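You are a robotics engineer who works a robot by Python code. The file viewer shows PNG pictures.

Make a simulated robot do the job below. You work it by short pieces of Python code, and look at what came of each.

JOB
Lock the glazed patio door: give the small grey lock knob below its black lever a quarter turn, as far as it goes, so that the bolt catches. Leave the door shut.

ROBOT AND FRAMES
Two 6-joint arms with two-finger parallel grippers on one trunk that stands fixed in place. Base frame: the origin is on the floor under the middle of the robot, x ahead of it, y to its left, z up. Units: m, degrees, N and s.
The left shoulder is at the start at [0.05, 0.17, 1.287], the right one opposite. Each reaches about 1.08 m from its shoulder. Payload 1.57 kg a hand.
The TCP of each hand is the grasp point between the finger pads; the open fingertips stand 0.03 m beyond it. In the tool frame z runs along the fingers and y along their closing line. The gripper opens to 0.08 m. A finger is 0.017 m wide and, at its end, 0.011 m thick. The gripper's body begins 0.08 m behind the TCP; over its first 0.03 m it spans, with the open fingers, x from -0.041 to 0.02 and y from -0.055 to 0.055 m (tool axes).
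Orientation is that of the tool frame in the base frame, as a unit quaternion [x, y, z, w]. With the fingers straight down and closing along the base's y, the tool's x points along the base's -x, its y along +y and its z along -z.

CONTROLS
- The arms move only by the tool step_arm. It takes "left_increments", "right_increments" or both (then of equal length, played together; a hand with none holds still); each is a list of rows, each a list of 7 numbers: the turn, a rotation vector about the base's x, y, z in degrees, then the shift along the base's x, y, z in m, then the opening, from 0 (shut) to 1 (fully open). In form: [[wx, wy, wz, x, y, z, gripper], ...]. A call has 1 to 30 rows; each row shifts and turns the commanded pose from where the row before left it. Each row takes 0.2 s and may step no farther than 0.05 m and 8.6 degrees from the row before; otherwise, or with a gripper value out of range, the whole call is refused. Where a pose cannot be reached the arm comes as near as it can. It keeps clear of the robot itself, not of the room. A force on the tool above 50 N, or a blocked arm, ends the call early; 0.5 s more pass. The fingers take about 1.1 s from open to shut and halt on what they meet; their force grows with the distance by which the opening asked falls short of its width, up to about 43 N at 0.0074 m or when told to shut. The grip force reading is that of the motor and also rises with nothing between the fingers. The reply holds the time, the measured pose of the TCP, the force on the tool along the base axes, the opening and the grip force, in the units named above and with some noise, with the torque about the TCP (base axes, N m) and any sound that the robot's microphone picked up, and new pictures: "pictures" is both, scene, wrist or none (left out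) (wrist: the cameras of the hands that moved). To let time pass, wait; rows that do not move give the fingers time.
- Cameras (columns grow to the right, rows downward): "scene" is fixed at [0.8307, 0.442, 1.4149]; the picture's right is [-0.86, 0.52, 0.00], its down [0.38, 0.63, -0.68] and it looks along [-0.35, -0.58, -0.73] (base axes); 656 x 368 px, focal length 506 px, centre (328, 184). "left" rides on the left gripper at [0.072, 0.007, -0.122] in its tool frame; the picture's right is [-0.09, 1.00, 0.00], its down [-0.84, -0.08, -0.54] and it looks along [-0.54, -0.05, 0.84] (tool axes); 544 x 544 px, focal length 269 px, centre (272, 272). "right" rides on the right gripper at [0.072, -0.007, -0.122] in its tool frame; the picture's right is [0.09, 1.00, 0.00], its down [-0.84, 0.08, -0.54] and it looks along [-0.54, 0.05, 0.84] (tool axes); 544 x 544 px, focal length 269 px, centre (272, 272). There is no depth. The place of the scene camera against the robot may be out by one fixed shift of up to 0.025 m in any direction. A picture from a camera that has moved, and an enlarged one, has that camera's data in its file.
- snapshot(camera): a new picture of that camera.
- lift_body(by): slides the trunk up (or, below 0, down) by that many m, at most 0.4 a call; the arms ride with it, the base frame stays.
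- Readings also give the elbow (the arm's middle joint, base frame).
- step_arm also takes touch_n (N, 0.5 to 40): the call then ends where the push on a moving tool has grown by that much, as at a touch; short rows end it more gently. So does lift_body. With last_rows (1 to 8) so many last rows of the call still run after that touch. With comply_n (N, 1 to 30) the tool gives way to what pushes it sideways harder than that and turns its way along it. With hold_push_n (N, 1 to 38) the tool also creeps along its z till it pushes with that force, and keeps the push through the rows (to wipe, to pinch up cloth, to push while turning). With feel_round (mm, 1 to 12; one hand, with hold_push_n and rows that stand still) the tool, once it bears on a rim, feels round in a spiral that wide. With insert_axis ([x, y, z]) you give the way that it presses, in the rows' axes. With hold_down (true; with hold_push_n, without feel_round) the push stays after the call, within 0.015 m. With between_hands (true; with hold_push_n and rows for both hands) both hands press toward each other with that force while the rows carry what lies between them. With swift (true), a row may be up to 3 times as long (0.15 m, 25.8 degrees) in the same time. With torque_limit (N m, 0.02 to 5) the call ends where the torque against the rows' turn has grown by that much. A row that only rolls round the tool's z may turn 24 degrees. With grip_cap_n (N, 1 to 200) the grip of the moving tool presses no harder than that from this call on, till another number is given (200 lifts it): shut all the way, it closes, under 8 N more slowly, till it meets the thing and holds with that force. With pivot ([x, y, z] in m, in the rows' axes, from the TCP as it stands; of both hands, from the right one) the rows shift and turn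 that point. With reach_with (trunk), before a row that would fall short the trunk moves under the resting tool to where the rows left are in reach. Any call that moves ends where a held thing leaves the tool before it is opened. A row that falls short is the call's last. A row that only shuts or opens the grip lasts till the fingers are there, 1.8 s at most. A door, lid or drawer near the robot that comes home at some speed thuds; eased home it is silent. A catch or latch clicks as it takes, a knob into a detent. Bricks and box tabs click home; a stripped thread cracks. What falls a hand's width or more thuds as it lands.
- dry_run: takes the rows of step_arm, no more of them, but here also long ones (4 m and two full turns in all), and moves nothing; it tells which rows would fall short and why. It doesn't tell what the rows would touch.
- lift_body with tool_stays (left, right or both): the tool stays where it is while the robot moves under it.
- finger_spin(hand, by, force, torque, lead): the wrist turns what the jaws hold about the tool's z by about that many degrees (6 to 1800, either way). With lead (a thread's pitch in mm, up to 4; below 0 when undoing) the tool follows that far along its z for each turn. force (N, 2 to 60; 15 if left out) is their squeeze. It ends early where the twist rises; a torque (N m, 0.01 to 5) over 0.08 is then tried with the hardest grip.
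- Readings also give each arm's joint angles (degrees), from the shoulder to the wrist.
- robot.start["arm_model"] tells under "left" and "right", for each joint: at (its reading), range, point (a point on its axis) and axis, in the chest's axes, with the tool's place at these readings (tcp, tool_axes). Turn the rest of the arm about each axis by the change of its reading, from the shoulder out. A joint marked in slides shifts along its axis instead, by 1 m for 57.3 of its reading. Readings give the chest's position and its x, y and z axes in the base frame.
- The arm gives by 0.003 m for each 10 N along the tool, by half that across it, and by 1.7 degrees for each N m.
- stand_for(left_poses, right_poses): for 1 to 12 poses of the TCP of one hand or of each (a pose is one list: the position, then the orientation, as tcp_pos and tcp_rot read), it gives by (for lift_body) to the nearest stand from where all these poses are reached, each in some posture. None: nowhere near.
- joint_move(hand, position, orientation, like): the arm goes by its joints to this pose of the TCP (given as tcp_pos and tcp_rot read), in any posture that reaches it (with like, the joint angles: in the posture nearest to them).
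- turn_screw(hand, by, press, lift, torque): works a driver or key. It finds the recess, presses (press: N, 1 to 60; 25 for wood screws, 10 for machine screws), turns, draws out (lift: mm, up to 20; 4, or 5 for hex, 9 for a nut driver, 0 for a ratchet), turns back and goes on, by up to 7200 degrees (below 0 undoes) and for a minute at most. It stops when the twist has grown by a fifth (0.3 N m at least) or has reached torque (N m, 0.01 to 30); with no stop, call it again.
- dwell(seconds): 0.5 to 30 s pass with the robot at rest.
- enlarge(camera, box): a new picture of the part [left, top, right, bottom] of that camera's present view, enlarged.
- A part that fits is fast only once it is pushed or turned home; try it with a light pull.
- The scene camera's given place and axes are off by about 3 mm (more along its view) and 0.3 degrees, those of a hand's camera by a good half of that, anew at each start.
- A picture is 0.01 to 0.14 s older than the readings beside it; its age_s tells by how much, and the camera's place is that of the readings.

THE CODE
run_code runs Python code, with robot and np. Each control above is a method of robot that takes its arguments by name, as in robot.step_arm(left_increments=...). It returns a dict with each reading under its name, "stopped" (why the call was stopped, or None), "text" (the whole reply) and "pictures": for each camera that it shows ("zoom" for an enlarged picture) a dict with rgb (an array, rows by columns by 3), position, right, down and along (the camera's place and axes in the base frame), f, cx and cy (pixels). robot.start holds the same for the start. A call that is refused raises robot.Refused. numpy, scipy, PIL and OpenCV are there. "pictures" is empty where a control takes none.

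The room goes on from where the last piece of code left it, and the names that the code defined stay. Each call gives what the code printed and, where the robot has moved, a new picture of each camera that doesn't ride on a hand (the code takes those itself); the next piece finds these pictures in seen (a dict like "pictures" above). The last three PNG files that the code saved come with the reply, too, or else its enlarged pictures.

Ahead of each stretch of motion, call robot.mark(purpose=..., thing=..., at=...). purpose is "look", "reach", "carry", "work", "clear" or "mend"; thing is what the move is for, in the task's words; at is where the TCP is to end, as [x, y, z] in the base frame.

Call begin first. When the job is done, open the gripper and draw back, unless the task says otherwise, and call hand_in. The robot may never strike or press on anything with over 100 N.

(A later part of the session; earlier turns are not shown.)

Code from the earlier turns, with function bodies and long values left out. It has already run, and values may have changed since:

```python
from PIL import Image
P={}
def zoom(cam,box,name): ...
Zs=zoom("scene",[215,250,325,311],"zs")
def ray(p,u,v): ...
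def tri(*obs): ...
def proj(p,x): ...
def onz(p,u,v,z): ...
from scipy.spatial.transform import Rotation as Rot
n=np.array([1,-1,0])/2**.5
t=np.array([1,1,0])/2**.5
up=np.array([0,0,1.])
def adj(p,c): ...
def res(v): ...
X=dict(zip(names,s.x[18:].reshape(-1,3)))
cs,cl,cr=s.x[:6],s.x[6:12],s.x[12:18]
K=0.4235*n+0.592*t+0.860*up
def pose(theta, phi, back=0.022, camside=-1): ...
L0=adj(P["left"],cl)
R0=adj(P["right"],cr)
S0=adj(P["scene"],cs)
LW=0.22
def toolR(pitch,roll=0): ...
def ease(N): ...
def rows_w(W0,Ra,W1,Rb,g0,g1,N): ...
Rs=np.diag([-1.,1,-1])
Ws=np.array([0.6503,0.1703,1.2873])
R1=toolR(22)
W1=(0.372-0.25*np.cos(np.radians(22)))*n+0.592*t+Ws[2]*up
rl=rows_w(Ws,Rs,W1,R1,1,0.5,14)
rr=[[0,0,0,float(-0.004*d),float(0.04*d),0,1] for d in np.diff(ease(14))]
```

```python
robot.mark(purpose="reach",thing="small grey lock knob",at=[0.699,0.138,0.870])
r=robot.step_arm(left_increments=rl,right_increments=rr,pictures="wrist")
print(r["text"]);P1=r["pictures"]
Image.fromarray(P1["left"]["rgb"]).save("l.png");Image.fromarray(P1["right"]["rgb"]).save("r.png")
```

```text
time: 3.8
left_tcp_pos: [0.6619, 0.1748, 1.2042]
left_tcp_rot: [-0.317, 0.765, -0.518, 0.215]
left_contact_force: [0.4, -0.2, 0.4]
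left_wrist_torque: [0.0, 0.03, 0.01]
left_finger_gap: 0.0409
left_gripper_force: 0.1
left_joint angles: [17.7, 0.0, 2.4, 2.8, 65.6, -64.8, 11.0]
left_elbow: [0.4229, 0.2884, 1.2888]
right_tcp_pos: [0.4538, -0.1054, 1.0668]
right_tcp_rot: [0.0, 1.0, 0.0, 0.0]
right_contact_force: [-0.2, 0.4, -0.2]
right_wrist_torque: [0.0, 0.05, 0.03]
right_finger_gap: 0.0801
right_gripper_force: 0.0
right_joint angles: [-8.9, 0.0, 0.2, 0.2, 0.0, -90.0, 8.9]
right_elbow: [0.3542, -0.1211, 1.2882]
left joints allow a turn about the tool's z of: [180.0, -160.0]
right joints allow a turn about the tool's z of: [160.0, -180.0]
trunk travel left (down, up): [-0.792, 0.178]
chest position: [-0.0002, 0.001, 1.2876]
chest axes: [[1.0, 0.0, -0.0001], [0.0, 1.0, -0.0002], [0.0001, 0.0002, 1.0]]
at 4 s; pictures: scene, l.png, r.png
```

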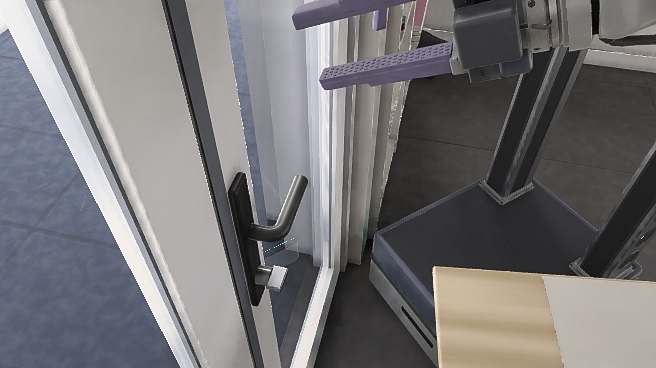

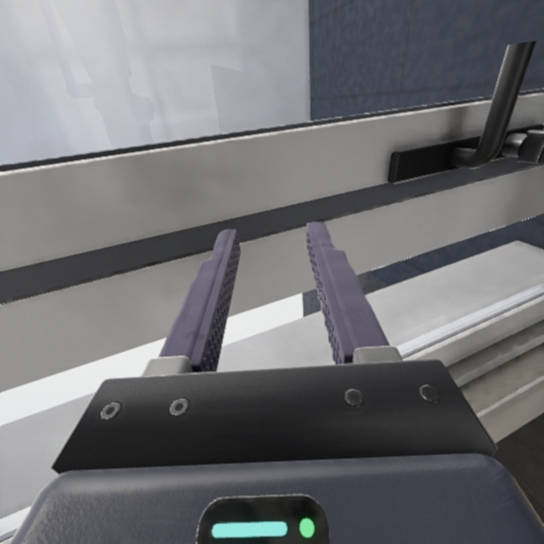

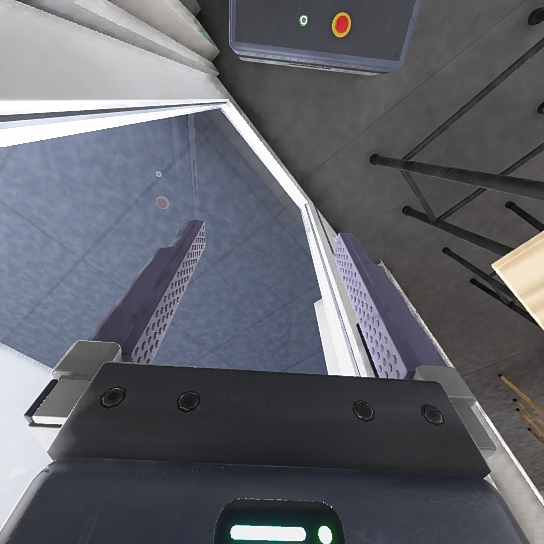

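```python
print(proj(P1["left"],X["lev"]),proj(P1["left"],X["k0"]),proj(P1["left"],X["k3"]))
assert np.linalg.norm(proj(P1["left"],X["lev"])-[521,43])<5
r=robot.lift_body(by=-0.27);print(r["text"])
P2={c:robot.snapshot(camera=c)["pictures"][c] for c in("left","right","scene")}
Image.fromarray(P2["left"]["rgb"]).save("l.png");Image.fromarray(P2["right"]["rgb"]).save("r.png")
Wz=zoom("scene",[356,150,656,340],"wz")
```

```text
[521.9075  43.2996] [528.1656 132.1831] [517.5502 161.0224]
time: 7.4
left_tcp_pos: [0.6624, 0.1753, 0.9342]
left_tcp_rot: [-0.318, 0.765, -0.518, 0.214]
left_contact_force: [0.4, 0.8, 0.2]
left_wrist_torque: [0.03, 0.02, 0.01]
left_finger_gap: 0.0409
left_gripper_force: 0.0
left_joint angles: [17.6, 0.0, 2.4, 2.8, 65.8, -64.7, 10.9]
left_elbow: [0.4239, 0.2875, 1.0168]
right_tcp_pos: [0.453, -0.1059, 0.7961]
right_tcp_rot: [0.0, 1.0, 0.0, 0.0]
right_contact_force: [0.3, 0.0, 0.0]
right_wrist_torque: [-0.03, 0.0, 0.0]
right_finger_gap: 0.0801
right_gripper_force: 0.1
right_joint angles: [-8.9, 0.0, 0.2, 0.2, 0.0, -90.0, 8.9]
right_elbow: [0.3548, -0.1225, 1.0174]
trunk travel left (down, up): [-0.522, 0.448]
chest position: [0.0009, 0.0007, 1.0178]
chest axes: [[1.0, 0.0, -0.0002], [0.0, 1.0, -0.0003], [0.0002, 0.0003, 1.0]]
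{'position': array([0.8307, 0.442 , 1.4149]), 'right': array([-0.8551,  0.5185,  0.    ]), 'down': array([ 0.3791,  0.6253, -0.6821]), 'along': array([-0.3537, -0.5833, -0.7312]), 'f': 979.1, 'cx': 20.7, 'cy': 65.9, 'age_s': 0.064} (368, 656, 3)
at 7 s; pictures: scene, l.png, r.png, wz.png
```

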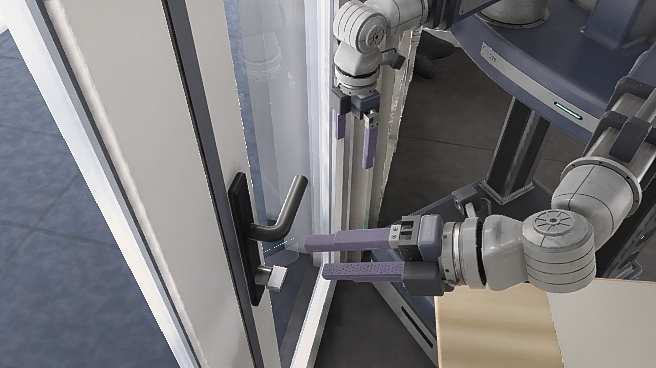

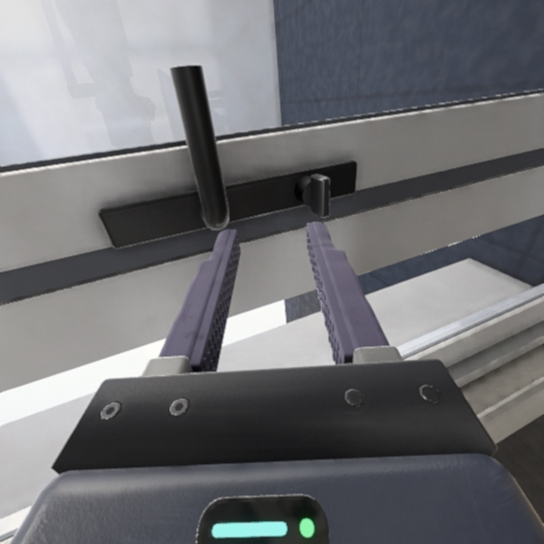

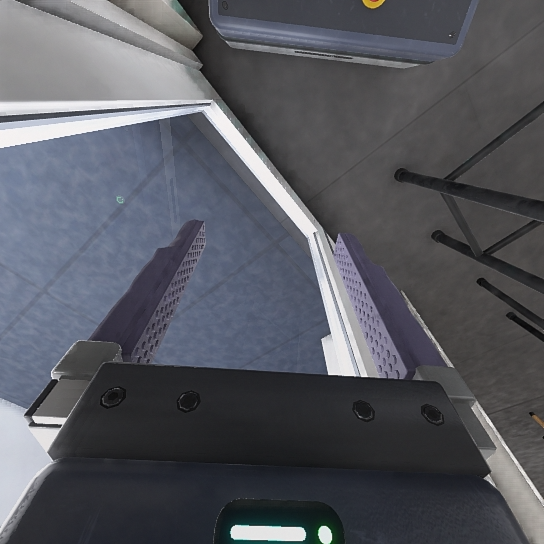

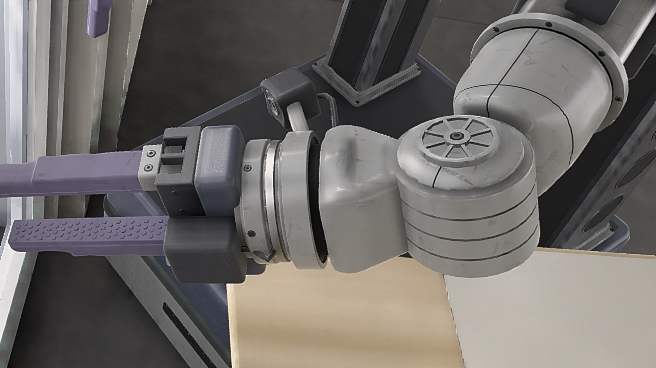

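```python
Wa=adj(Wz,cs);Wc=W1-0.27*up
ad=np.array([np.cos(np.radians(17.7)),np.sin(np.radians(17.7)),0]);ax=np.cross(R1[:,2],ad);ax/=np.linalg.norm(ax);print(ax)
for h in(-.04,-.03,0,.03,.04,.045,.05):print(h,proj(Wa,Wc+h*ax))
print("scale",(Wc-Wa["position"])@Wa["along"]/Wa["f"],(Wc-.085*ad-Wa["position"])@Wa["along"]/Wa["f"])
for z in(.84,.88,.9):print([onz(S0,*q,z) for q in[(470,60),(530,108),(588,145)]])
print("table edge",onz(S0,656,282,.8756),onz(S0,542,276,.8756),onz(L0,544,235,.8756))
Kl=zoom("left",[268,150,358,240],"kl")
Ks=zoom("scene",[215,250,325,311],"ks")
Kd=zoom("left",[80,90,400,410],"kd")
for k in("k0","k1","k2","k3"):print(proj(Kl,X[k]))
```

```text
[ 0.1258 -0.3943  0.9103]
-0.04 [475.6384 253.8963]
-0.03 [473.8323 239.0508]
0 [468.1895 192.6691]
0.03 [462.1847 143.3123]
0.04 [460.0965 126.1489]
0.045 [459.0355 117.4273]
0.05 [457.9628 108.6104]
scale 0.0004746780478727243 0.0005192315478475726
[array([ 0.1624, -0.1411,  0.84  ]), array([0.174 , 0.0261, 0.84  ]), array([0.1651, 0.1431, 0.84  ])]
[array([ 0.211 , -0.0993,  0.88  ]), array([0.2217, 0.0559, 0.88  ]), array([0.2134, 0.1645, 0.88  ])]
[array([ 0.2353, -0.0785,  0.9   ]), array([0.2456, 0.0708, 0.9   ]), array([0.2376, 0.1753, 0.9   ])]
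table edge [0.3358 0.3669 0.8756] [0.446  0.2903 0.8756] [0.7562 0.5091 0.8756]
{'position': array([0.5306, 0.2051, 0.974 ]), 'right': array([-0.1955,  0.3266, -0.9247]), 'down': array([0.2544, 0.9276, 0.2737]), 'along': array([ 0.9472, -0.1817, -0.2644]), 'f': 1624.1, 'cx': 24.2, 'cy': 737.4, 'age_s': 0.045} (544, 544, 3)
{'position': array([0.8307, 0.442 , 1.4149]), 'right': array([-0.8551,  0.5185,  0.    ]), 'down': array([ 0.3791,  0.6253, -0.6821]), 'along': array([-0.3537, -0.5833, -0.7312]), 'f': 3014.8, 'cx': 673.9, 'cy': -391.5, 'age_s': 0.064} (368, 656, 3)
{'position': array([0.5306, 0.2051, 0.974 ]), 'right': array([-0.1955,  0.3266, -0.9247]), 'down': array([0.2544, 0.9276, 0.2737]), 'along': array([ 0.9472, -0.1817, -0.2644]), 'f': 456.8, 'cx': 326.4, 'cy': 309.4, 'age_s': 0.045} (544, 544, 3)
[257.2751 161.8646]
[328.936  183.7341]
[328.3724 405.7791]
[264.3217 370.8466]
at 7 s; pictures: kl.png, ks.png, kd.png
```

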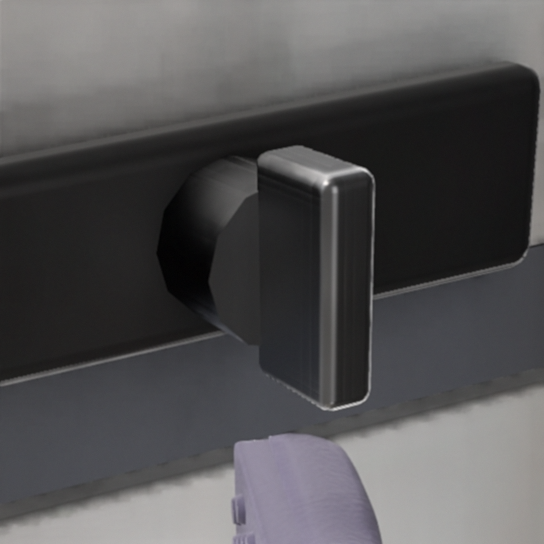

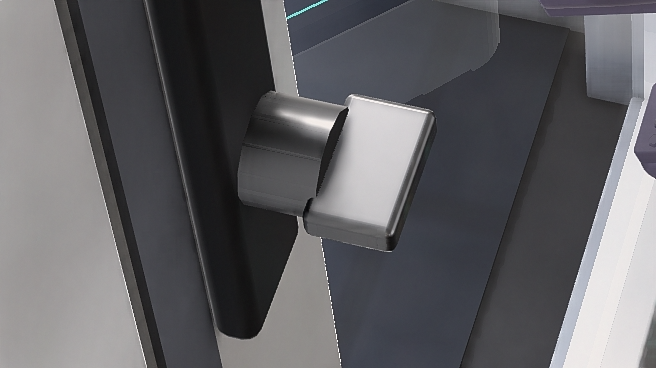

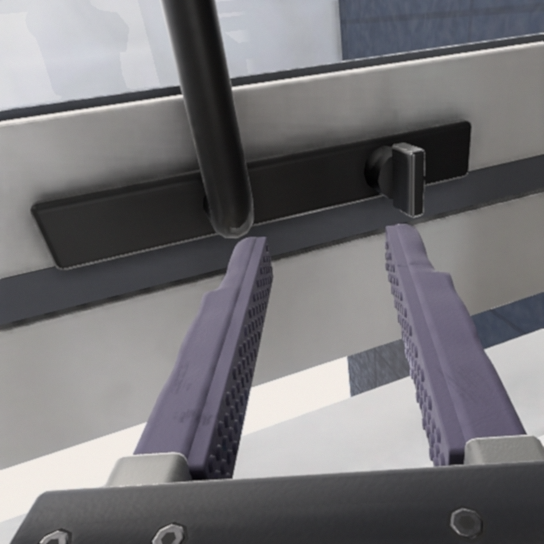

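```python
import cv2,itertools
tcp=np.array(r["left_tcp_pos"]);Rt=Rot.from_quat(r["left_tcp_rot"]).as_matrix()
Bz=zoom("scene",[360,195,560,307],"bz");Ba=adj(Bz,cs);im=Bz["rgb"].copy()
def box(x,y,z):return np.array(list(itertools.product(x,y,z)))
def ring(rad,z):return np.array([[rad*np.cos(a),rad*np.sin(a),z] for a in np.linspace(0,6.283,40)])
parts={"body":box((-.02,.02),(-.038,.038),(-.113,-.095)),"rail":box((-.014,.014),(-.04,.04),(-.095,-.078)),"ring1":ring(.03,-.118),"ring2":ring(.035,-.14),"cam":box((.068,.098),(-.008,.022),(-.15,-.115))}
for k,pts in parts.items():
    for p in pts:cv2.circle(im,tuple(int(v) for v in proj(Ba,tcp+Rt@p)),2,(255,0,0) if k!="rail" else (0,255,0),-1)
Image.fromarray(im).resize((1312,736),Image.LANCZOS).save("bz.png")
e1=np.array([np.cos(np.radians(54.8)),np.sin(np.radians(54.8)),0]);e2=np.cross(up,e1)
def dtab(p):
    d=p-X["tab"];return np.linalg.norm([max(0,-d@e1),max(0,-d@e2),max(0,d[2],-d[2]-.025)])
Kc=0.4207*n+0.592*t+0.860*up
R2=toolR(25);W2=Kc-(0.25-0.0047)*R2[:,2];print(W2,W2[2]-1.0173)
for nm,W,R in[("pre",np.r_[W1[:2],W2[2]],R1),("grasp",W2,R2),("-45",W2,toolR(25,-45)),("-90",W2,toolR(25,-90)),("+45",W2,toolR(25,45)),("+70",W2,toolR(25,70)),("+90",W2,toolR(25,90))]:
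    print(nm,{k:round(min(dtab(W+R@(p+[0,0,LW])) for p in pts),3) for k,pts in parts.items()})
```

```text
{'position': array([0.8307, 0.442 , 1.4149]), 'right': array([-0.8551,  0.5185,  0.    ]), 'down': array([ 0.3791,  0.6253, -0.6821]), 'along': array([-0.3537, -0.5833, -0.7312]), 'f': 1658.2, 'cx': -105.0, 'cy': -35.8, 'age_s': 0.064} (368, 656, 3)
[0.5589 0.2783 0.9637] -0.05363174039500651
pre {'body': np.float64(0.012), 'rail': np.float64(0.012), 'ring1': np.float64(0.022), 'ring2': np.float64(0.026), 'cam': np.float64(0.031)}
grasp {'body': np.float64(0.049), 'rail': np.float64(0.064), 'ring1': np.float64(0.053), 'ring2': np.float64(0.036), 'cam': np.float64(0.044)}
-45 {'body': np.float64(0.048), 'rail': np.float64(0.064), 'ring1': np.float64(0.053), 'ring2': np.float64(0.036), 'cam': np.float64(0.097)}
-90 {'body': np.float64(0.058), 'rail': np.float64(0.074), 'ring1': np.float64(0.053), 'ring2': np.float64(0.036), 'cam': np.float64(0.134)}
+45 {'body': np.float64(0.052), 'rail': np.float64(0.07), 'ring1': np.float64(0.053), 'ring2': np.float64(0.036), 'cam': np.float64(0.0)}
+70 {'body': np.float64(0.06), 'rail': np.float64(0.078), 'ring1': np.float64(0.053), 'ring2': np.float64(0.036), 'cam': np.float64(0.0)}
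+90 {'body': np.float64(0.058), 'rail': np.float64(0.074), 'ring1': np.float64(0.053), 'ring2': np.float64(0.036), 'cam': np.float64(0.004)}
at 7 s; pictures: bz.png
```

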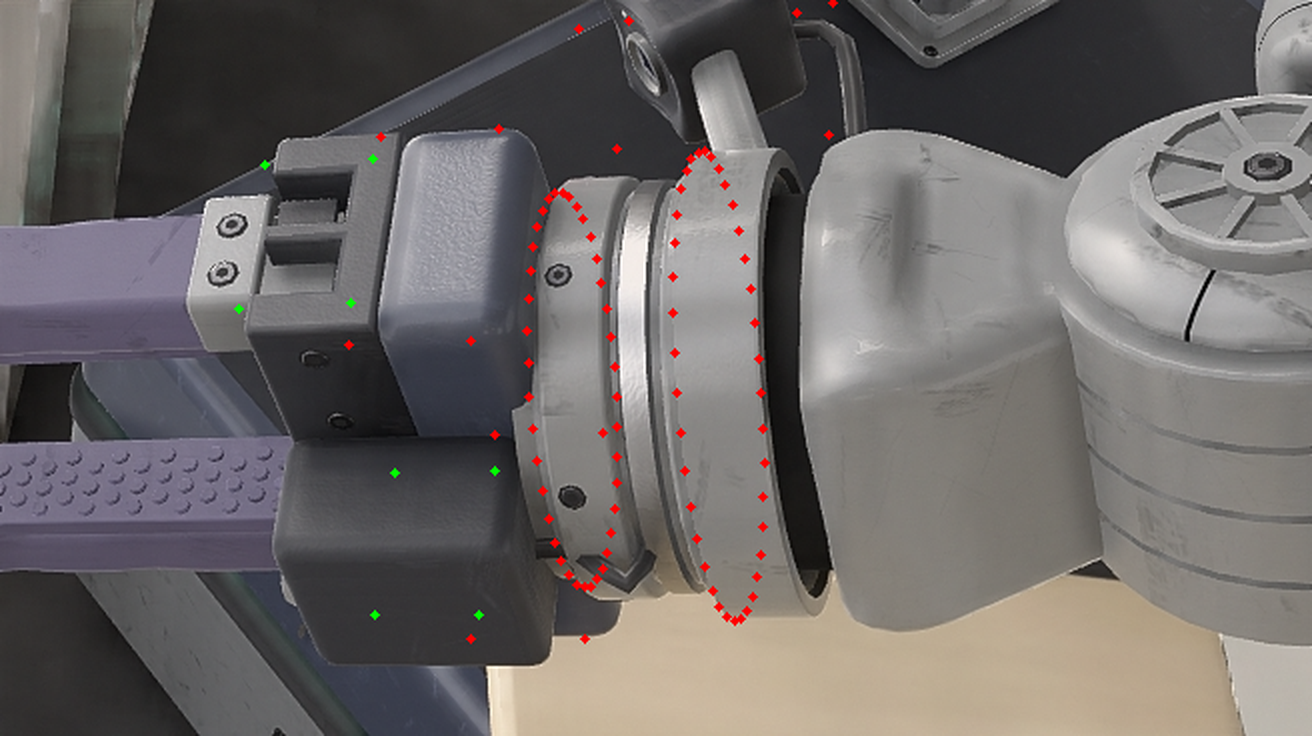

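```python
r=robot.lift_body(by=-0.0535,touch_n=5);print(r["text"])
assert r["stopped"] is None
Wn=np.r_[W1[:2],W2[2]]
rl=rows_w(Wn,R1,W2-0.001*n,R2,0.5,0.33,8)
d=robot.dry_run(left_increments=rl)["text"];print(d)
p=robot.snapshot(camera="left")["pictures"]["left"];Image.fromarray(p["rgb"]).save("l0.png")
assert d.startswith("every")
r=robot.step_arm(left_increments=rl,touch_n=5,pictures="wrist");print(r["text"])
Kl=zoom("left",[210,170,340,300],"kl")
Ks=zoom("scene",[215,240,365,324],"ks")
```

```text
time: 11.5
left_tcp_pos: [0.6631, 0.1749, 0.8808]
left_tcp_rot: [-0.317, 0.766, -0.517, 0.215]
left_contact_force: [-0.6, -0.1, -0.6]
left_wrist_torque: [-0.01, 0.02, 0.0]
left_finger_gap: 0.0409
left_gripper_force: 0.1
left_joint angles: [17.6, 0.0, 2.4, 2.8, 65.6, -64.7, 11.0]
left_elbow: [0.4233, 0.2899, 0.9621]
right_tcp_pos: [0.4538, -0.1075, 0.7428]
right_tcp_rot: [0.0, 1.0, 0.0, 0.0]
right_contact_force: [-0.4, 0.3, 0.2]
right_wrist_torque: [0.01, -0.04, -0.04]
right_finger_gap: 0.0801
right_gripper_force: 0.1
right_joint angles: [-8.9, 0.0, 0.2, 0.2, 0.0, -90.0, 8.9]
right_elbow: [0.3546, -0.1207, 0.9633]
trunk travel left (down, up): [-0.469, 0.501]
chest position: [0.001, -0.0001, 0.963]
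chest axes: [[1.0, 0.0, -0.0002], [0.0, 1.0, -0.0003], [0.0002, 0.0003, 1.0]]
every row is in reach
time: 14.8
left_tcp_pos: [0.6985, 0.1391, 0.8718]
left_tcp_rot: [-0.323, 0.777, -0.5, 0.205]
left_contact_force: [-0.5, 0.7, 2.9]
left_wrist_torque: [-0.12, -0.02, -0.01]
left_finger_gap: 0.0279
left_gripper_force: 0.8
left_joint angles: [12.2, 0.0, 3.2, 3.6, 61.5, -60.6, 15.3]
left_elbow: [0.4608, 0.2586, 0.9646]
right_tcp_pos: [0.4537, -0.1076, 0.743]
right_tcp_rot: [0.0, 1.0, 0.0, 0.0]
right_contact_force: [0.3, 0.3, -0.8]
right_wrist_torque: [0.02, 0.03, 0.0]
right_finger_gap: 0.0801
right_gripper_force: 0.1
right_joint angles: [-8.9, 0.0, 0.2, 0.2, 0.0, -90.0, 8.9]
right_elbow: [0.3546, -0.1207, 0.9633]
left joints allow a turn about the tool's z of: [180.0, -150.0]
trunk travel left (down, up): [-0.469, 0.501]
chest position: [0.0008, -0.0001, 0.9631]
chest axes: [[1.0, -0.0001, 0.0], [0.0001, 1.0, -0.0002], [0.0, 0.0002, 1.0]]
stopped in row 8 (left hand): the force on the tool changed by as much as was asked; the commanded pose now lies on the row's line, as far along as the tool got
{'position': array([0.5684, 0.1692, 0.9158]), 'right': array([-0.2313,  0.3554, -0.9056]), 'down': array([0.2673, 0.9183, 0.292 ]), 'along': array([ 0.9354, -0.1745, -0.3074]), 'f': 1124.3, 'cx': 259.4, 'cy': 426.8, 'age_s': 0.024} (544, 544, 3)
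{'position': array([0.8307, 0.442 , 1.4149]), 'right': array([-0.8551,  0.5185,  0.    ]), 'down': array([ 0.3791,  0.6253, -0.6821]), 'along': array([-0.3537, -0.5833, -0.7312]), 'f': 2210.9, 'cx': 494.2, 'cy': -244.6, 'age_s': 0.11} (368, 656, 3)
at 15 s; pictures: scene, l0.png, kl.png, ks.png
```

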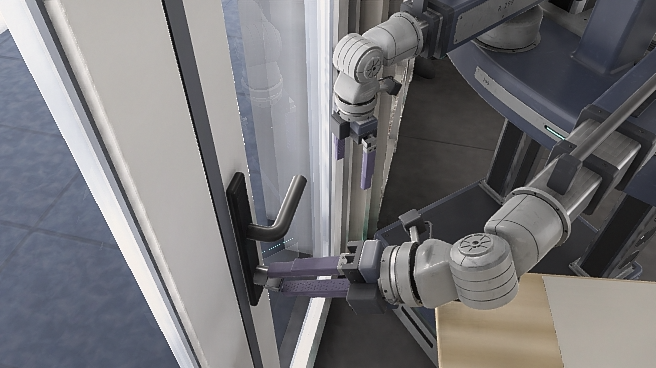

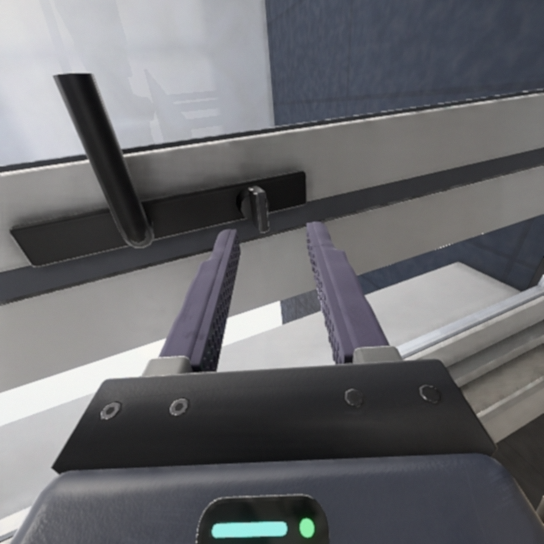

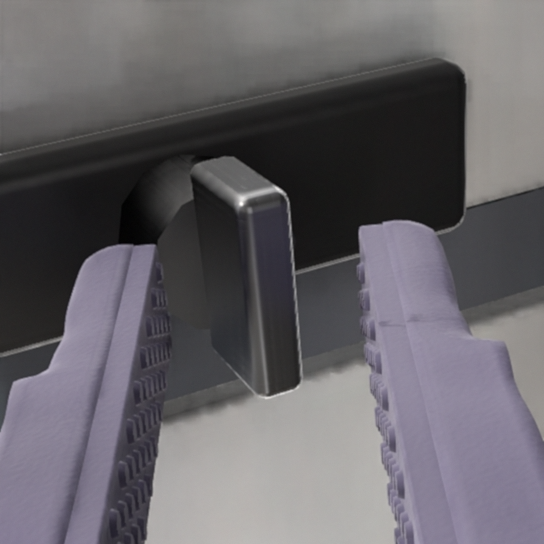

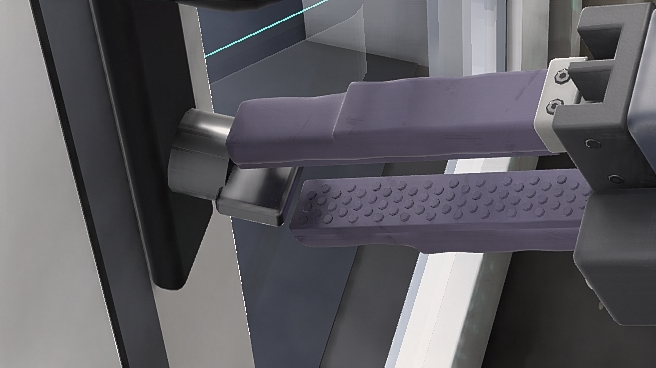

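```python
Ksa=adj(Ks,cs)
def ntz(x):return np.array([x@n,x@t,x[2]])
def onp(p,u,v,nrm,c):
    o,d=ray(p,u,v);return o+d*(c-o@nrm)/(d@nrm)
tcp=np.array(r["left_tcp_pos"]);Rt=Rot.from_quat(r["left_tcp_rot"]).as_matrix()
for y in(-.014,.014):
  for x in(-.0085,.0085):
    q=tcp+Rt@[x,y,.03];print(ntz(q),proj(Kl,q),proj(Ksa,q))
for k in("k0","k1","k2","k3"):print(proj(Kl,X[k]),proj(Ksa,X[k]))
print("boss face on paddle top",ntz(onz(adj(Zs,cs),317,197,.864)),ntz(onz(adj(Zs,cs),349,108,.864)))
print("upper tip",ntz(onp(Kl,156,244,t,.592-.008)),ntz(onp(Ksa,238,168,t,.592+.008)),"lower",ntz(onp(Kl,359,226,t,.592-.008)),ntz(onp(Ksa,288,229,t,.592+.008)))
Ks2=zoom("scene",[230,250,320,300],"ks")
Kl2=zoom("left",[225,195,305,275],"kl")
Image.fromarray((255*(Kl2["rgb"]/255.)**.55).astype("uint8")).save("kl.png")
```

```text
[0.4287 0.6008 0.872 ] [166.4993 336.2247] [242.0669 170.739 ]
[0.4287 0.5838 0.8721] [150.4059 232.2187] [260.9751 120.2211]
[0.417  0.6007 0.8466] [350.5889 321.1412] [288.678 227.433]
[0.417  0.5837 0.8466] [344.8855 215.382 ] [306.2748 177.2523]
[183.1586 171.0093] [258.1213 113.6314]
[235.8736 203.3814] [316.5704 126.4215]
[257.0446 395.3706] [285.9292 215.5322]
[210.2358 349.4936] [224.901  202.9542]
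boss face on paddle top [0.4319 0.6017 0.864 ] [0.4322 0.5796 0.864 ]
upper tip [0.4247 0.584  0.8727] [0.4301 0.6    0.8718] lower [0.4132 0.584  0.8465] [0.4176 0.6    0.8445]
{'position': array([0.8307, 0.442 , 1.4149]), 'right': array([-0.8551,  0.5185,  0.    ]), 'down': array([ 0.3791,  0.6253, -0.6821]), 'along': array([-0.3537, -0.5833, -0.7312]), 'f': 3684.8, 'cx': 714.3, 'cy': -479.3, 'age_s': 0.11} (368, 656, 3)
{'position': array([0.5684, 0.1692, 0.9158]), 'right': array([-0.2313,  0.3554, -0.9056]), 'down': array([0.2673, 0.9183, 0.292 ]), 'along': array([ 0.9354, -0.1745, -0.3074]), 'f': 1827.1, 'cx': 319.6, 'cy': 523.6, 'age_s': 0.024} (544, 544, 3)
at 15 s; pictures: ks.png, kl.png
```

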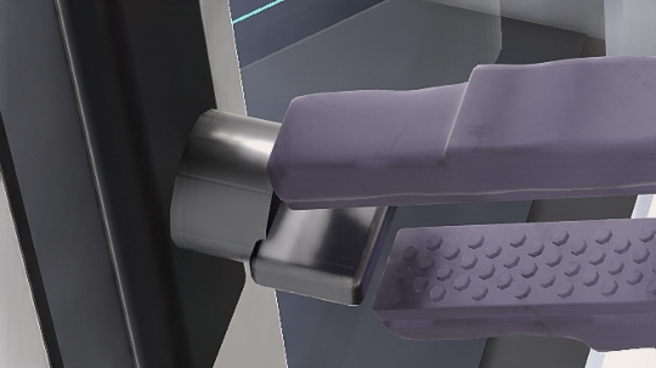

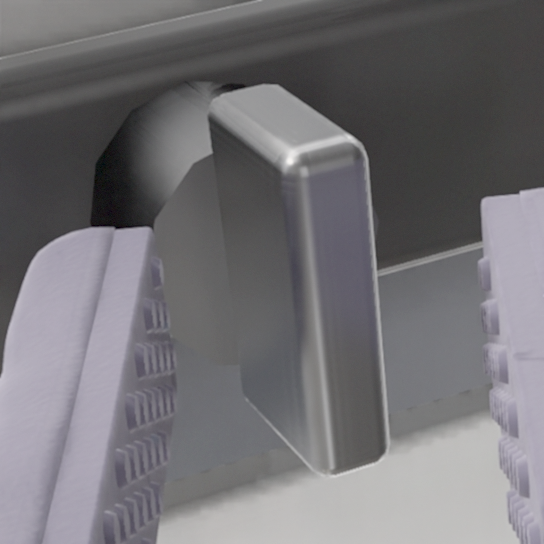

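```python
b=-0.00075*n-0.0003*t
r=robot.step_arm(left_increments=[[0,0,0,*map(float,b),0.25],[0,0,0,*map(float,b),0.15],[0,0,0,0,0,0,0],[0,0,0,0,0,0,0]],grip_cap_n=22,pictures="none");print(r["text"])
Kl=zoom("left",[210,170,340,300],"kl")
Ks=zoom("scene",[215,240,365,324],"ks")
```

```text
time: 17.3
left_tcp_pos: [0.6964, 0.1399, 0.8735]
left_tcp_rot: [-0.322, 0.777, -0.5, 0.207]
left_contact_force: [-1.7, 4.8, 7.6]
left_mean force: [-2.57, 4.02, 7.54]
left_wrist_torque: [-0.13, -0.18, -0.06]
left_finger_gap: 0.0099
left_gripper_force: 21.1
left_joint angles: [12.4, 0.0, 3.1, 3.5, 61.7, -60.6, 14.8]
left_elbow: [0.4572, 0.2607, 0.9632]
right_tcp_pos: [0.4534, -0.1073, 0.7432]
right_tcp_rot: [0.0, 1.0, 0.0, 0.0]
right_contact_force: [-0.7, 0.3, 0.3]
right_mean force: [0.25, -0.05, 0.17]
right_wrist_torque: [0.0, 0.04, 0.01]
right_finger_gap: 0.0801
right_gripper_force: 0.1
right_joint angles: [-8.9, 0.0, 0.2, 0.2, 0.0, -90.0, 8.9]
right_elbow: [0.3546, -0.1207, 0.9633]
left joints allow a turn about the tool's z of: [180.0, -150.0]
trunk travel left (down, up): [-0.469, 0.501]
chest position: [-0.0004, 0.0005, 0.9627]
chest axes: [[1.0, 0.0, 0.0005], [0.0, 1.0, -0.0005], [-0.0005, 0.0005, 1.0]]
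{'position': array([0.5648, 0.1715, 0.9155]), 'right': array([-0.2249,  0.3569, -0.9067]), 'down': array([0.2646, 0.918 , 0.2956]), 'along': array([ 0.9377, -0.1735, -0.3009]), 'f': 1124.3, 'cx': 259.4, 'cy': 426.8, 'age_s': 0.047} (544, 544, 3)
{'position': array([0.8307, 0.442 , 1.4149]), 'right': array([-0.8551,  0.5185,  0.    ]), 'down': array([ 0.3791,  0.6253, -0.6821]), 'along': array([-0.3537, -0.5833, -0.7312]), 'f': 2210.9, 'cx': 494.2, 'cy': -244.6, 'age_s': 0.066} (368, 656, 3)
at 17 s; pictures: scene, kl.png, ks.png
```

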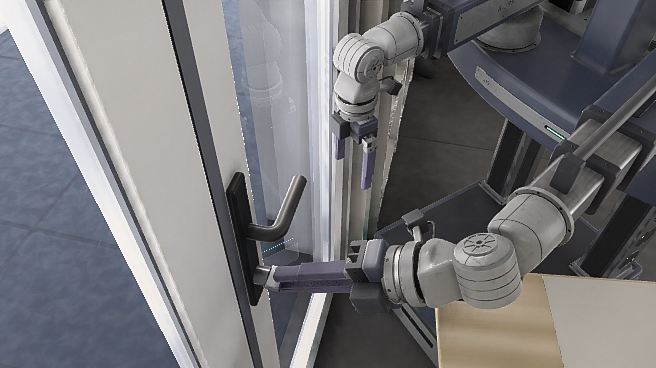

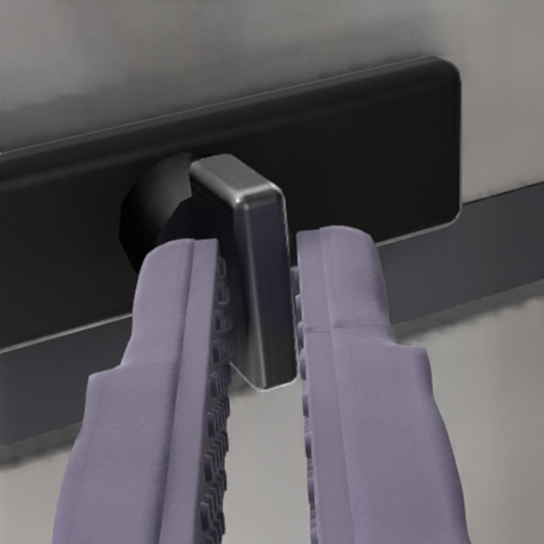

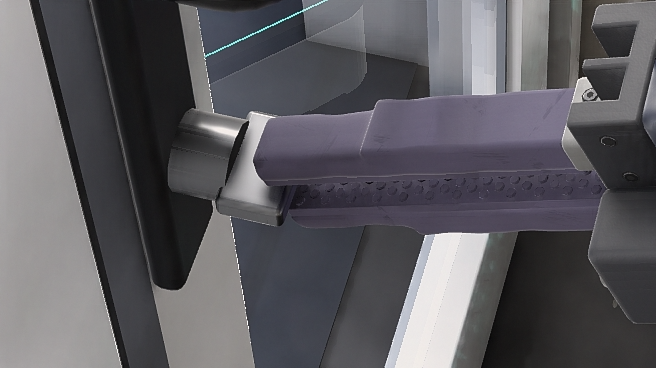

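```python
robot.mark(purpose="work",thing="small grey lock knob",at=[0.699,0.138,0.873])
zt=R2[:,2]
def turn(steps,shift,g=0):
    S=np.abs(steps).sum()
    return [[*map(float,a*zt),*map(float,shift*abs(a)/S),g] for a in steps]
def show(r):
    for l in r["text"].split("\n"):
        if not l.startswith(("right","chest","trunk")):print(l)
r=robot.step_arm(left_increments=turn([-2,-3,-3,-4,-4,-4,-4],0.0012*n),torque_limit=0.3,pictures="none");show(r)
Kl=zoom("left",[210,170,340,300],"kl")
Ks=zoom("scene",[215,240,365,324],"ks")
```

```text
time: 19.1
left_tcp_pos: [0.6962, 0.1413, 0.8721]
left_tcp_rot: [-0.474, 0.694, -0.533, 0.097]
left_contact_force: [-6.8, 5.8, 6.5]
left_wrist_torque: [-0.08, -0.12, -0.19]
left_finger_gap: 0.0096
left_gripper_force: 20.7
left_joint angles: [12.6, 0.0, 3.2, 3.6, 61.8, -61.2, 38.5]
left_elbow: [0.4601, 0.2601, 0.9616]
left joints allow a turn about the tool's z of: [210.0, -130.0]
{'position': array([0.5755, 0.1661, 0.9431]), 'right': array([-0.5029,  0.0558, -0.8626]), 'down': array([ 0.1422,  0.9896, -0.0189]), 'along': array([ 0.8526, -0.1321, -0.5056]), 'f': 1124.3, 'cx': 259.4, 'cy': 426.8, 'age_s': 0.023} (544, 544, 3)
{'position': array([0.8307, 0.442 , 1.4149]), 'right': array([-0.8551,  0.5185,  0.    ]), 'down': array([ 0.3791,  0.6253, -0.6821]), 'along': array([-0.3537, -0.5833, -0.7312]), 'f': 2210.9, 'cx': 494.2, 'cy': -244.6, 'age_s': 0.075} (368, 656, 3)
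at 19 s; pictures: scene, kl.png, ks.png
```

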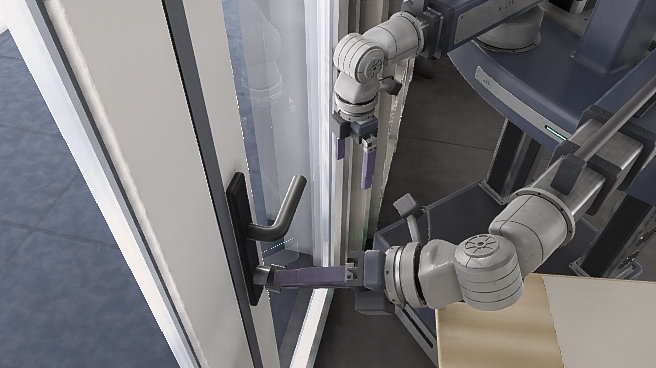

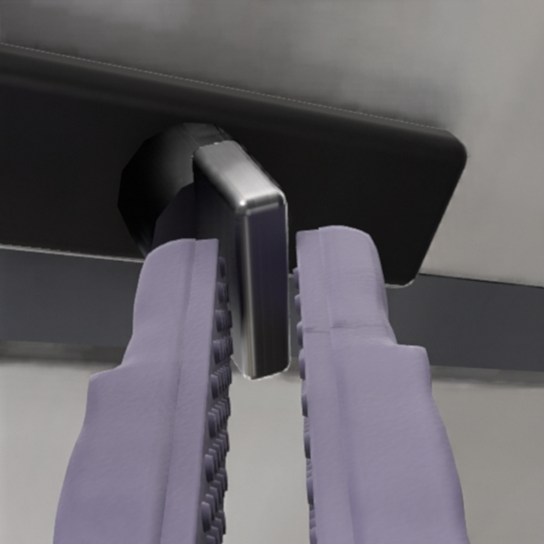

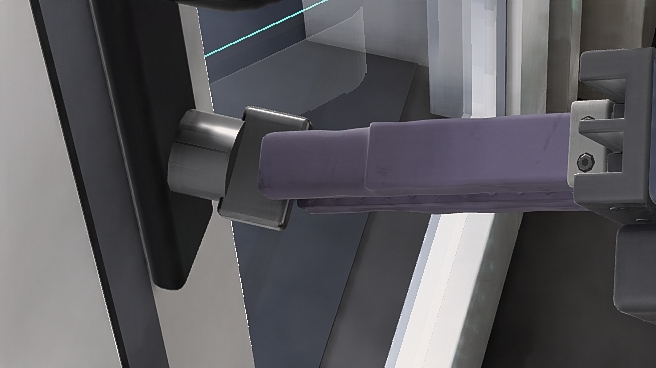

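```python
r=robot.step_arm(left_increments=turn([-4,-6,-7,-7,-7,-7,-6,-5,-4,-3,-3,-2,-2,-2,-2,-2,-2,-2],0.0005*n),torque_limit=0.2,pictures="none");show(r)
print(np.array(r["left_wrist_torque"])@zt)
Kl=zoom("left",[210,170,340,300],"kl")
Ks=zoom("scene",[215,240,365,324],"ks")
```

```text
time: 22.8
left_tcp_pos: [0.6947, 0.1414, 0.8724]
left_tcp_rot: [0.779, -0.318, 0.5, 0.206]
left_contact_force: [-2.5, 2.0, 3.1]
left_wrist_torque: [0.04, -0.15, -0.05]
left_finger_gap: 0.0079
left_gripper_force: 19.8
left_joint angles: [12.6, 0.0, 3.1, 3.5, 61.5, -60.5, 105.1]
left_elbow: [0.4593, 0.261, 0.9672]
left joints allow a turn about the tool's z of: [270.0, -60.0]
stopped in row 17 (left hand): the torque grew by the amount asked; the commanded pose is now the measured one
0.14289362567763478
{'position': array([0.6326, 0.1942, 0.9877]), 'right': array([-0.726 , -0.6829, -0.0813]), 'down': array([-0.5452,  0.6436, -0.537 ]), 'along': array([ 0.419 , -0.3456, -0.8397]), 'f': 1124.3, 'cx': 259.4, 'cy': 426.8, 'age_s': 0.024} (544, 544, 3)
{'position': array([0.8307, 0.442 , 1.4149]), 'right': array([-0.8551,  0.5185,  0.    ]), 'down': array([ 0.3791,  0.6253, -0.6821]), 'along': array([-0.3537, -0.5833, -0.7312]), 'f': 2210.9, 'cx': 494.2, 'cy': -244.6, 'age_s': 0.076} (368, 656, 3)
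at 23 s; pictures: scene, kl.png, ks.png
```

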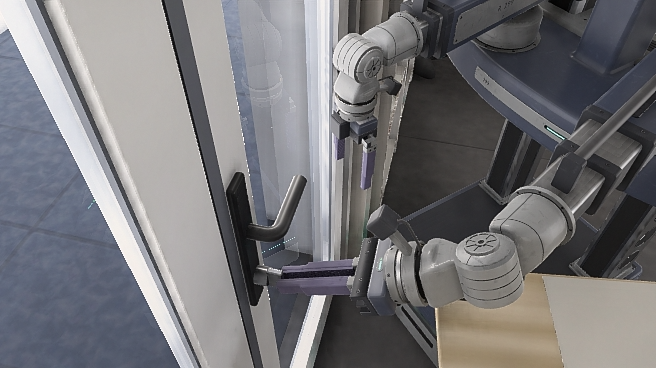

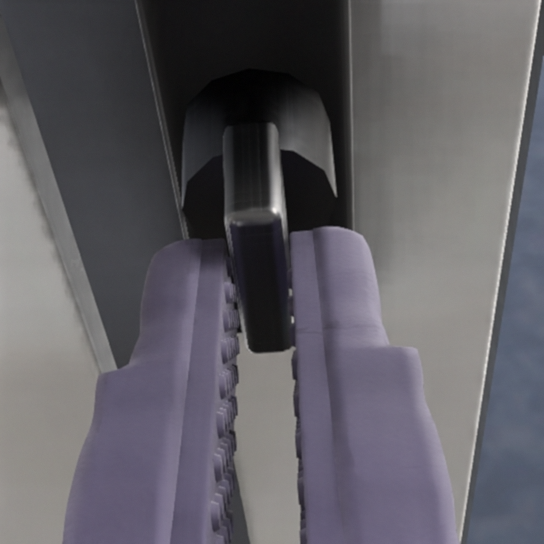

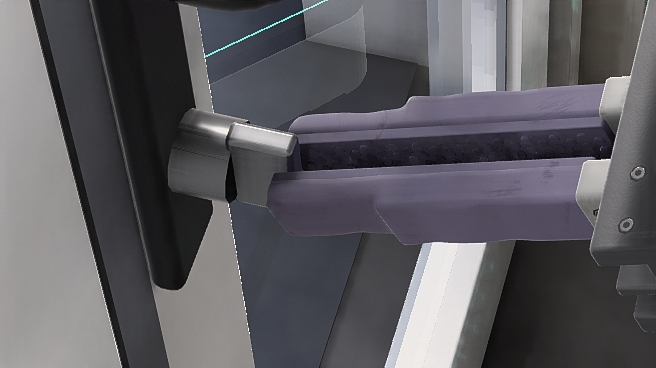

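```python
a=ntz(onp(Kl,252,218,n,.4138));b=ntz(onp(Kl,270,350,n,.4138));print(a,b,"angle",np.degrees(np.arctan2(a[2]-b[2],-(a[1]-b[1]))))
def overlay(p,ang,name):
    im=(255*(p["rgb"]/255.)**.6).astype("uint8").copy();Rk=Rot.from_rotvec(-np.radians(ang)*n).as_matrix();c=.592*t+.860*up
    for a,b,d in itertools.product((.414,.432),(-.0155,.0155),(-.0035,.0035)):
        cv2.circle(im,tuple(int(round(v)) for v in proj(p,c+Rk@(a*n+b*t+d*up))),2,(255,0,0),-1)
    Image.fromarray(im).save(name)
Ks3=zoom("scene",[215,250,325,311],"ks");overlay(adj(Ks3,cs),90,"ks.png");overlay(adj(Zs,cs),0,"ks0.png");overlay(Kl,90,"kl.png")
print([k for k in r if "sound" in k.lower()])
```

```text
[0.4138 0.5914 0.8776] [0.4138 0.5912 0.8481] angle 90.43948452246727
{'position': array([0.8307, 0.442 , 1.4149]), 'right': array([-0.8551,  0.5185,  0.    ]), 'down': array([ 0.3791,  0.6253, -0.6821]), 'along': array([-0.3537, -0.5833, -0.7312]), 'f': 3014.8, 'cx': 673.9, 'cy': -391.5, 'age_s': 0.076} (368, 656, 3)
[]
at 23 s; pictures: ks.png, ks0.png, kl.png
```

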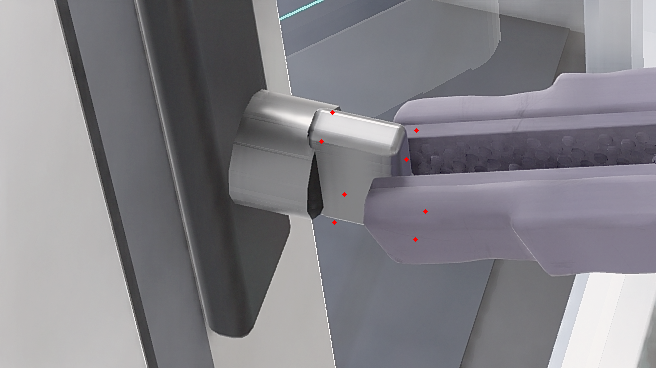

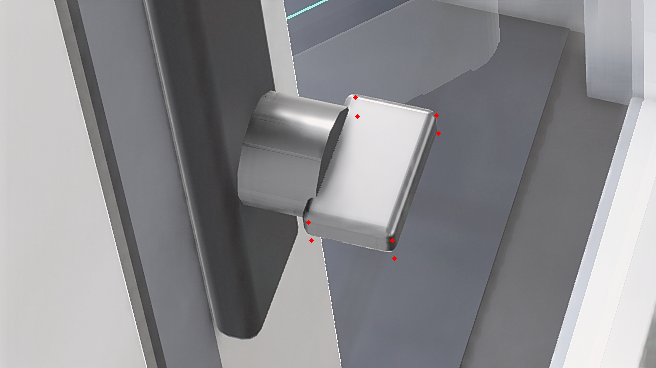

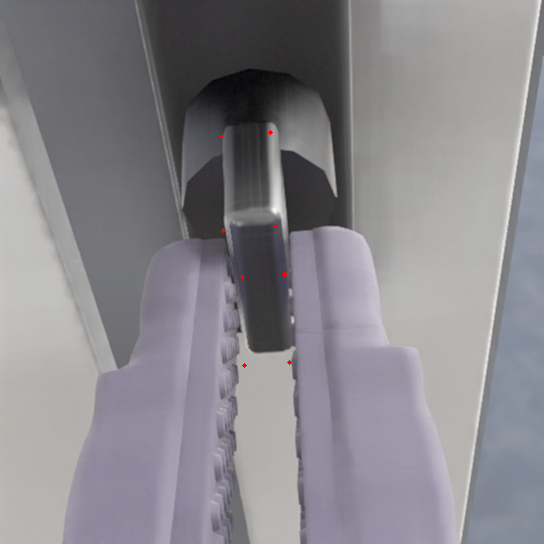

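```python
parts["motor"]=box((-.046,-.02),(-.017,.017),(-.118,-.078))
Ra=toolR(25,-90);Rb=toolR(12,-90);Wa_=W2-0.004*n;Wb=0.09*n+0.592*t+W2[2]*up
rv=Rot.from_matrix(Rb@Ra.T).as_rotvec()
cm=min(dtab(Wa_+(Wb-Wa_)*s+Rot.from_rotvec(rv*s).as_matrix()@Ra@(p+[0,0,LW])) for s in np.linspace(0,1,15) for pts in parts.values() for p in pts);print("table clearance",cm)
rl=[[0,0,0,0,0,0,0.35]]+rows_w(Wa_,Ra,Wb,Rb,0.35,1,9)
for q in rl:q[6]=min(1.0,q[6])
d=robot.dry_run(left_increments=rl)["text"];print(d)
assert cm>0.012 and d.startswith("every")
robot.mark(purpose="clear",thing="small grey lock knob",at=[float(v) for v in Wb+LW*Rb[:,2]])
r=robot.step_arm(left_increments=rl,pictures="wrist");show(r)
Image.fromarray(r["pictures"]["left"]["rgb"]).save("l.png")
u,v=proj(r["pictures"]["left"],K)
Kl=zoom("left",[int(u-45),int(v-45),int(u+45),int(v+45)],"kl")
Ks3=zoom("scene",[215,250,325,311],"ks")
```

```text
table clearance 0.009471264142817312
every row is in reach
Traceback (most recent call last):
  File "code22", line 9, in <module>
    assert cm>0.012 and d.startswith("every")
           ^^^^^^^^^^^^^^^^^^^^^^^^^^^^^^^^^^
AssertionError
at 23 s; pictures: scene
```

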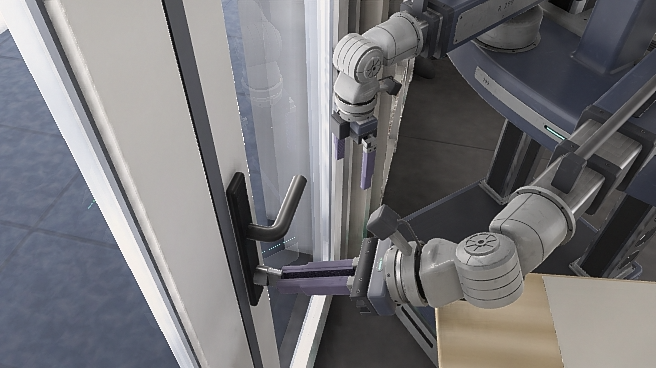

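```python
Rb=toolR(7,-90);Wb=0.095*n+0.592*t+W2[2]*up
rv=Rot.from_matrix(Rb@Ra.T).as_rotvec()
at=lambda s,p:Wa_+(Wb-Wa_)*s+Rot.from_rotvec(rv*s).as_matrix()@Ra@(np.array(p)+[0,0,LW])
cm=min(dtab(at(s,p)) for s in np.linspace(0,1,15) for pts in parts.values() for p in pts);print("table clearance",cm)
lv=min(np.linalg.norm(ntz(at(s,[.009,0,.03]))[[0,2]]-[.414,.95])-.01 for s in np.linspace(0,1,15));print("lever clearance",lv)
rl=[[0,0,0,0,0,0,0.35]]+rows_w(Wa_,Ra,Wb,Rb,0.35,1,9)
for q in rl:q[6]=min(1.0,q[6])
d=robot.dry_run(left_increments=rl)["text"];print(d)
assert cm>0.012 and lv>0.02 and d.startswith("every")
robot.mark(purpose="clear",thing="small grey lock knob",at=[float(v) for v in Wb+LW*Rb[:,2]])
r=robot.step_arm(left_increments=rl,pictures="wrist");show(r)
Image.fromarray(r["pictures"]["left"]["rgb"]).save("l.png")
u,v=proj(r["pictures"]["left"],K)
Kl=zoom("left",[int(u-45),int(v-45),int(u+45),int(v+45)],"kl")
Ks3=zoom("scene",[215,250,325,311],"ks")
```

```text
table clearance 0.014739424927577427
lever clearance 0.04227876162912191
every row is in reach
time: 26.7
left_tcp_pos: [0.6393, 0.1978, 0.9377]
left_tcp_rot: [0.691, -0.283, 0.614, 0.256]
left_contact_force: [-1.0, -0.7, -0.2]
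left_wrist_torque: [0.02, -0.03, 0.01]
left_finger_gap: 0.0797
left_gripper_force: 0.0
left_joint angles: [22.6, 0.0, 1.8, 2.2, 82.8, -67.6, 93.1]
left_elbow: [0.394, 0.3116, 0.964]
left joints allow a turn about the tool's z of: [260.0, -70.0]
{'position': array([0.5561, 0.2731, 1.0223]), 'right': array([-0.7094, -0.7   , -0.0822]), 'down': array([-0.4013,  0.497 , -0.7693]), 'along': array([ 0.5794, -0.5128, -0.6335]), 'f': 1624.1, 'cx': 235.7, 'cy': 374.8, 'age_s': 0.031} (544, 544, 3)
{'position': array([0.8307, 0.442 , 1.4149]), 'right': array([-0.8551,  0.5185,  0.    ]), 'down': array([ 0.3791,  0.6253, -0.6821]), 'along': array([-0.3537, -0.5833, -0.7312]), 'f': 3014.8, 'cx': 673.9, 'cy': -391.5, 'age_s': 0.083} (368, 656, 3)
at 27 s; pictures: scene, l.png, kl.png, ks.png
```

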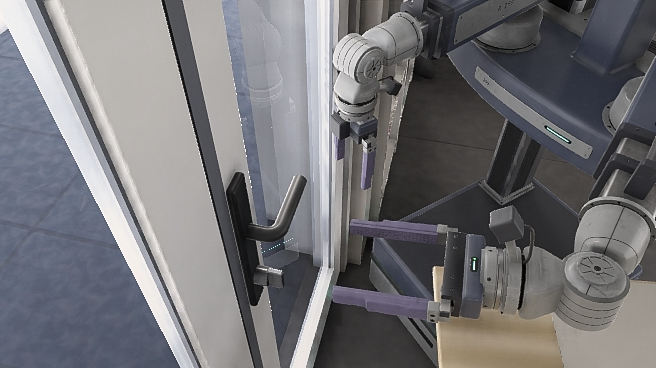

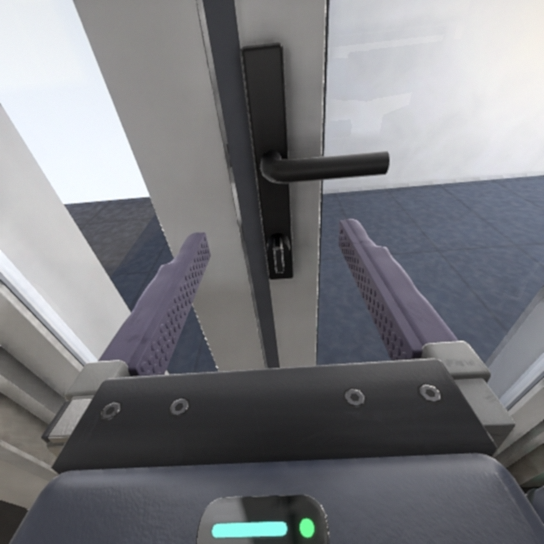

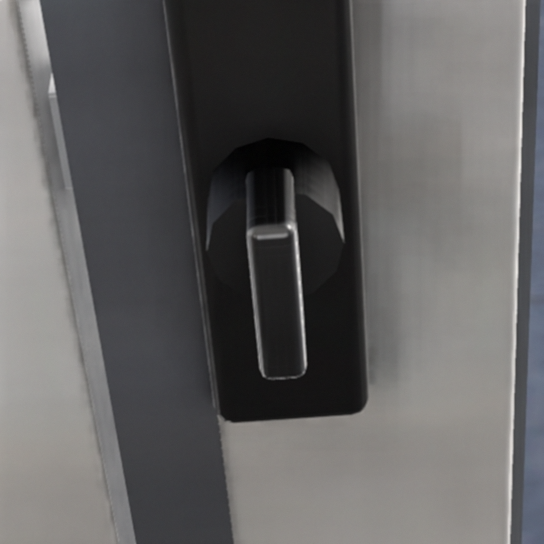

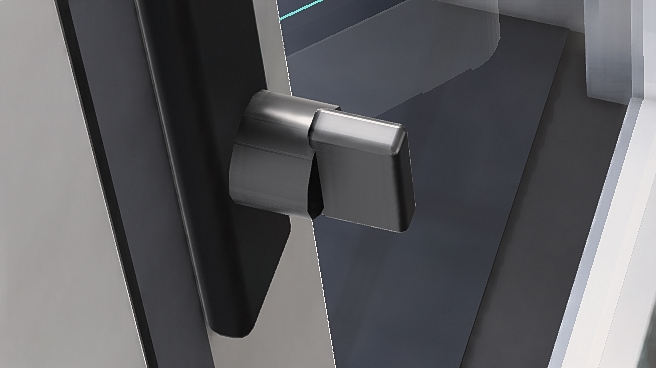

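```python
a=ntz(onp(Kl,272,232,n,.4158));b=ntz(onp(Kl,284,377,n,.4158));print(a,b,"angle",np.degrees(np.arctan2(a[2]-b[2],-(a[1]-b[1]))))
print("door shift",ntz(onz(adj(Ks3,cs),231,338,.83))-ntz(onz(adj(Zs,cs),240,339,.83)))
E=zoom("left",[180,140,340,300],"e")
E2=zoom("scene",[130,150,370,330],"e2")
```

```text
[0.4158 0.5912 0.8744] [0.4158 0.5912 0.8442] angle 90.01510065189677
door shift [0.0019 0.0002 0.    ]
{'position': array([0.5561, 0.2731, 1.0223]), 'right': array([-0.7094, -0.7   , -0.0822]), 'down': array([-0.4013,  0.497 , -0.7693]), 'along': array([ 0.5794, -0.5128, -0.6335]), 'f': 913.5, 'cx': 312.8, 'cy': 448.8, 'age_s': 0.031} (544, 544, 3)
{'position': array([0.8307, 0.442 , 1.4149]), 'right': array([-0.8551,  0.5185,  0.    ]), 'down': array([ 0.3791,  0.6253, -0.6821]), 'along': array([-0.3537, -0.5833, -0.7312]), 'f': 1033.5, 'cx': 487.5, 'cy': 69.5, 'age_s': 0.083} (368, 656, 3)
at 27 s; pictures: e.png, e2.png
```

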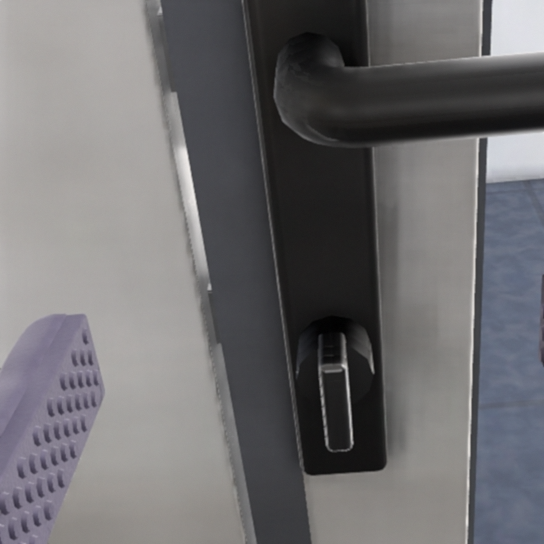

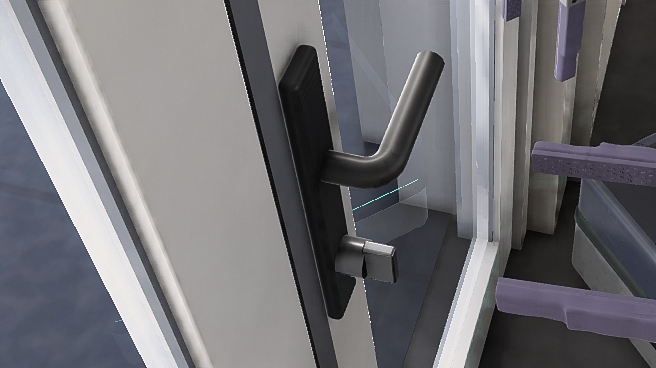

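Request:
hand_in()

```text
Handed in.
```

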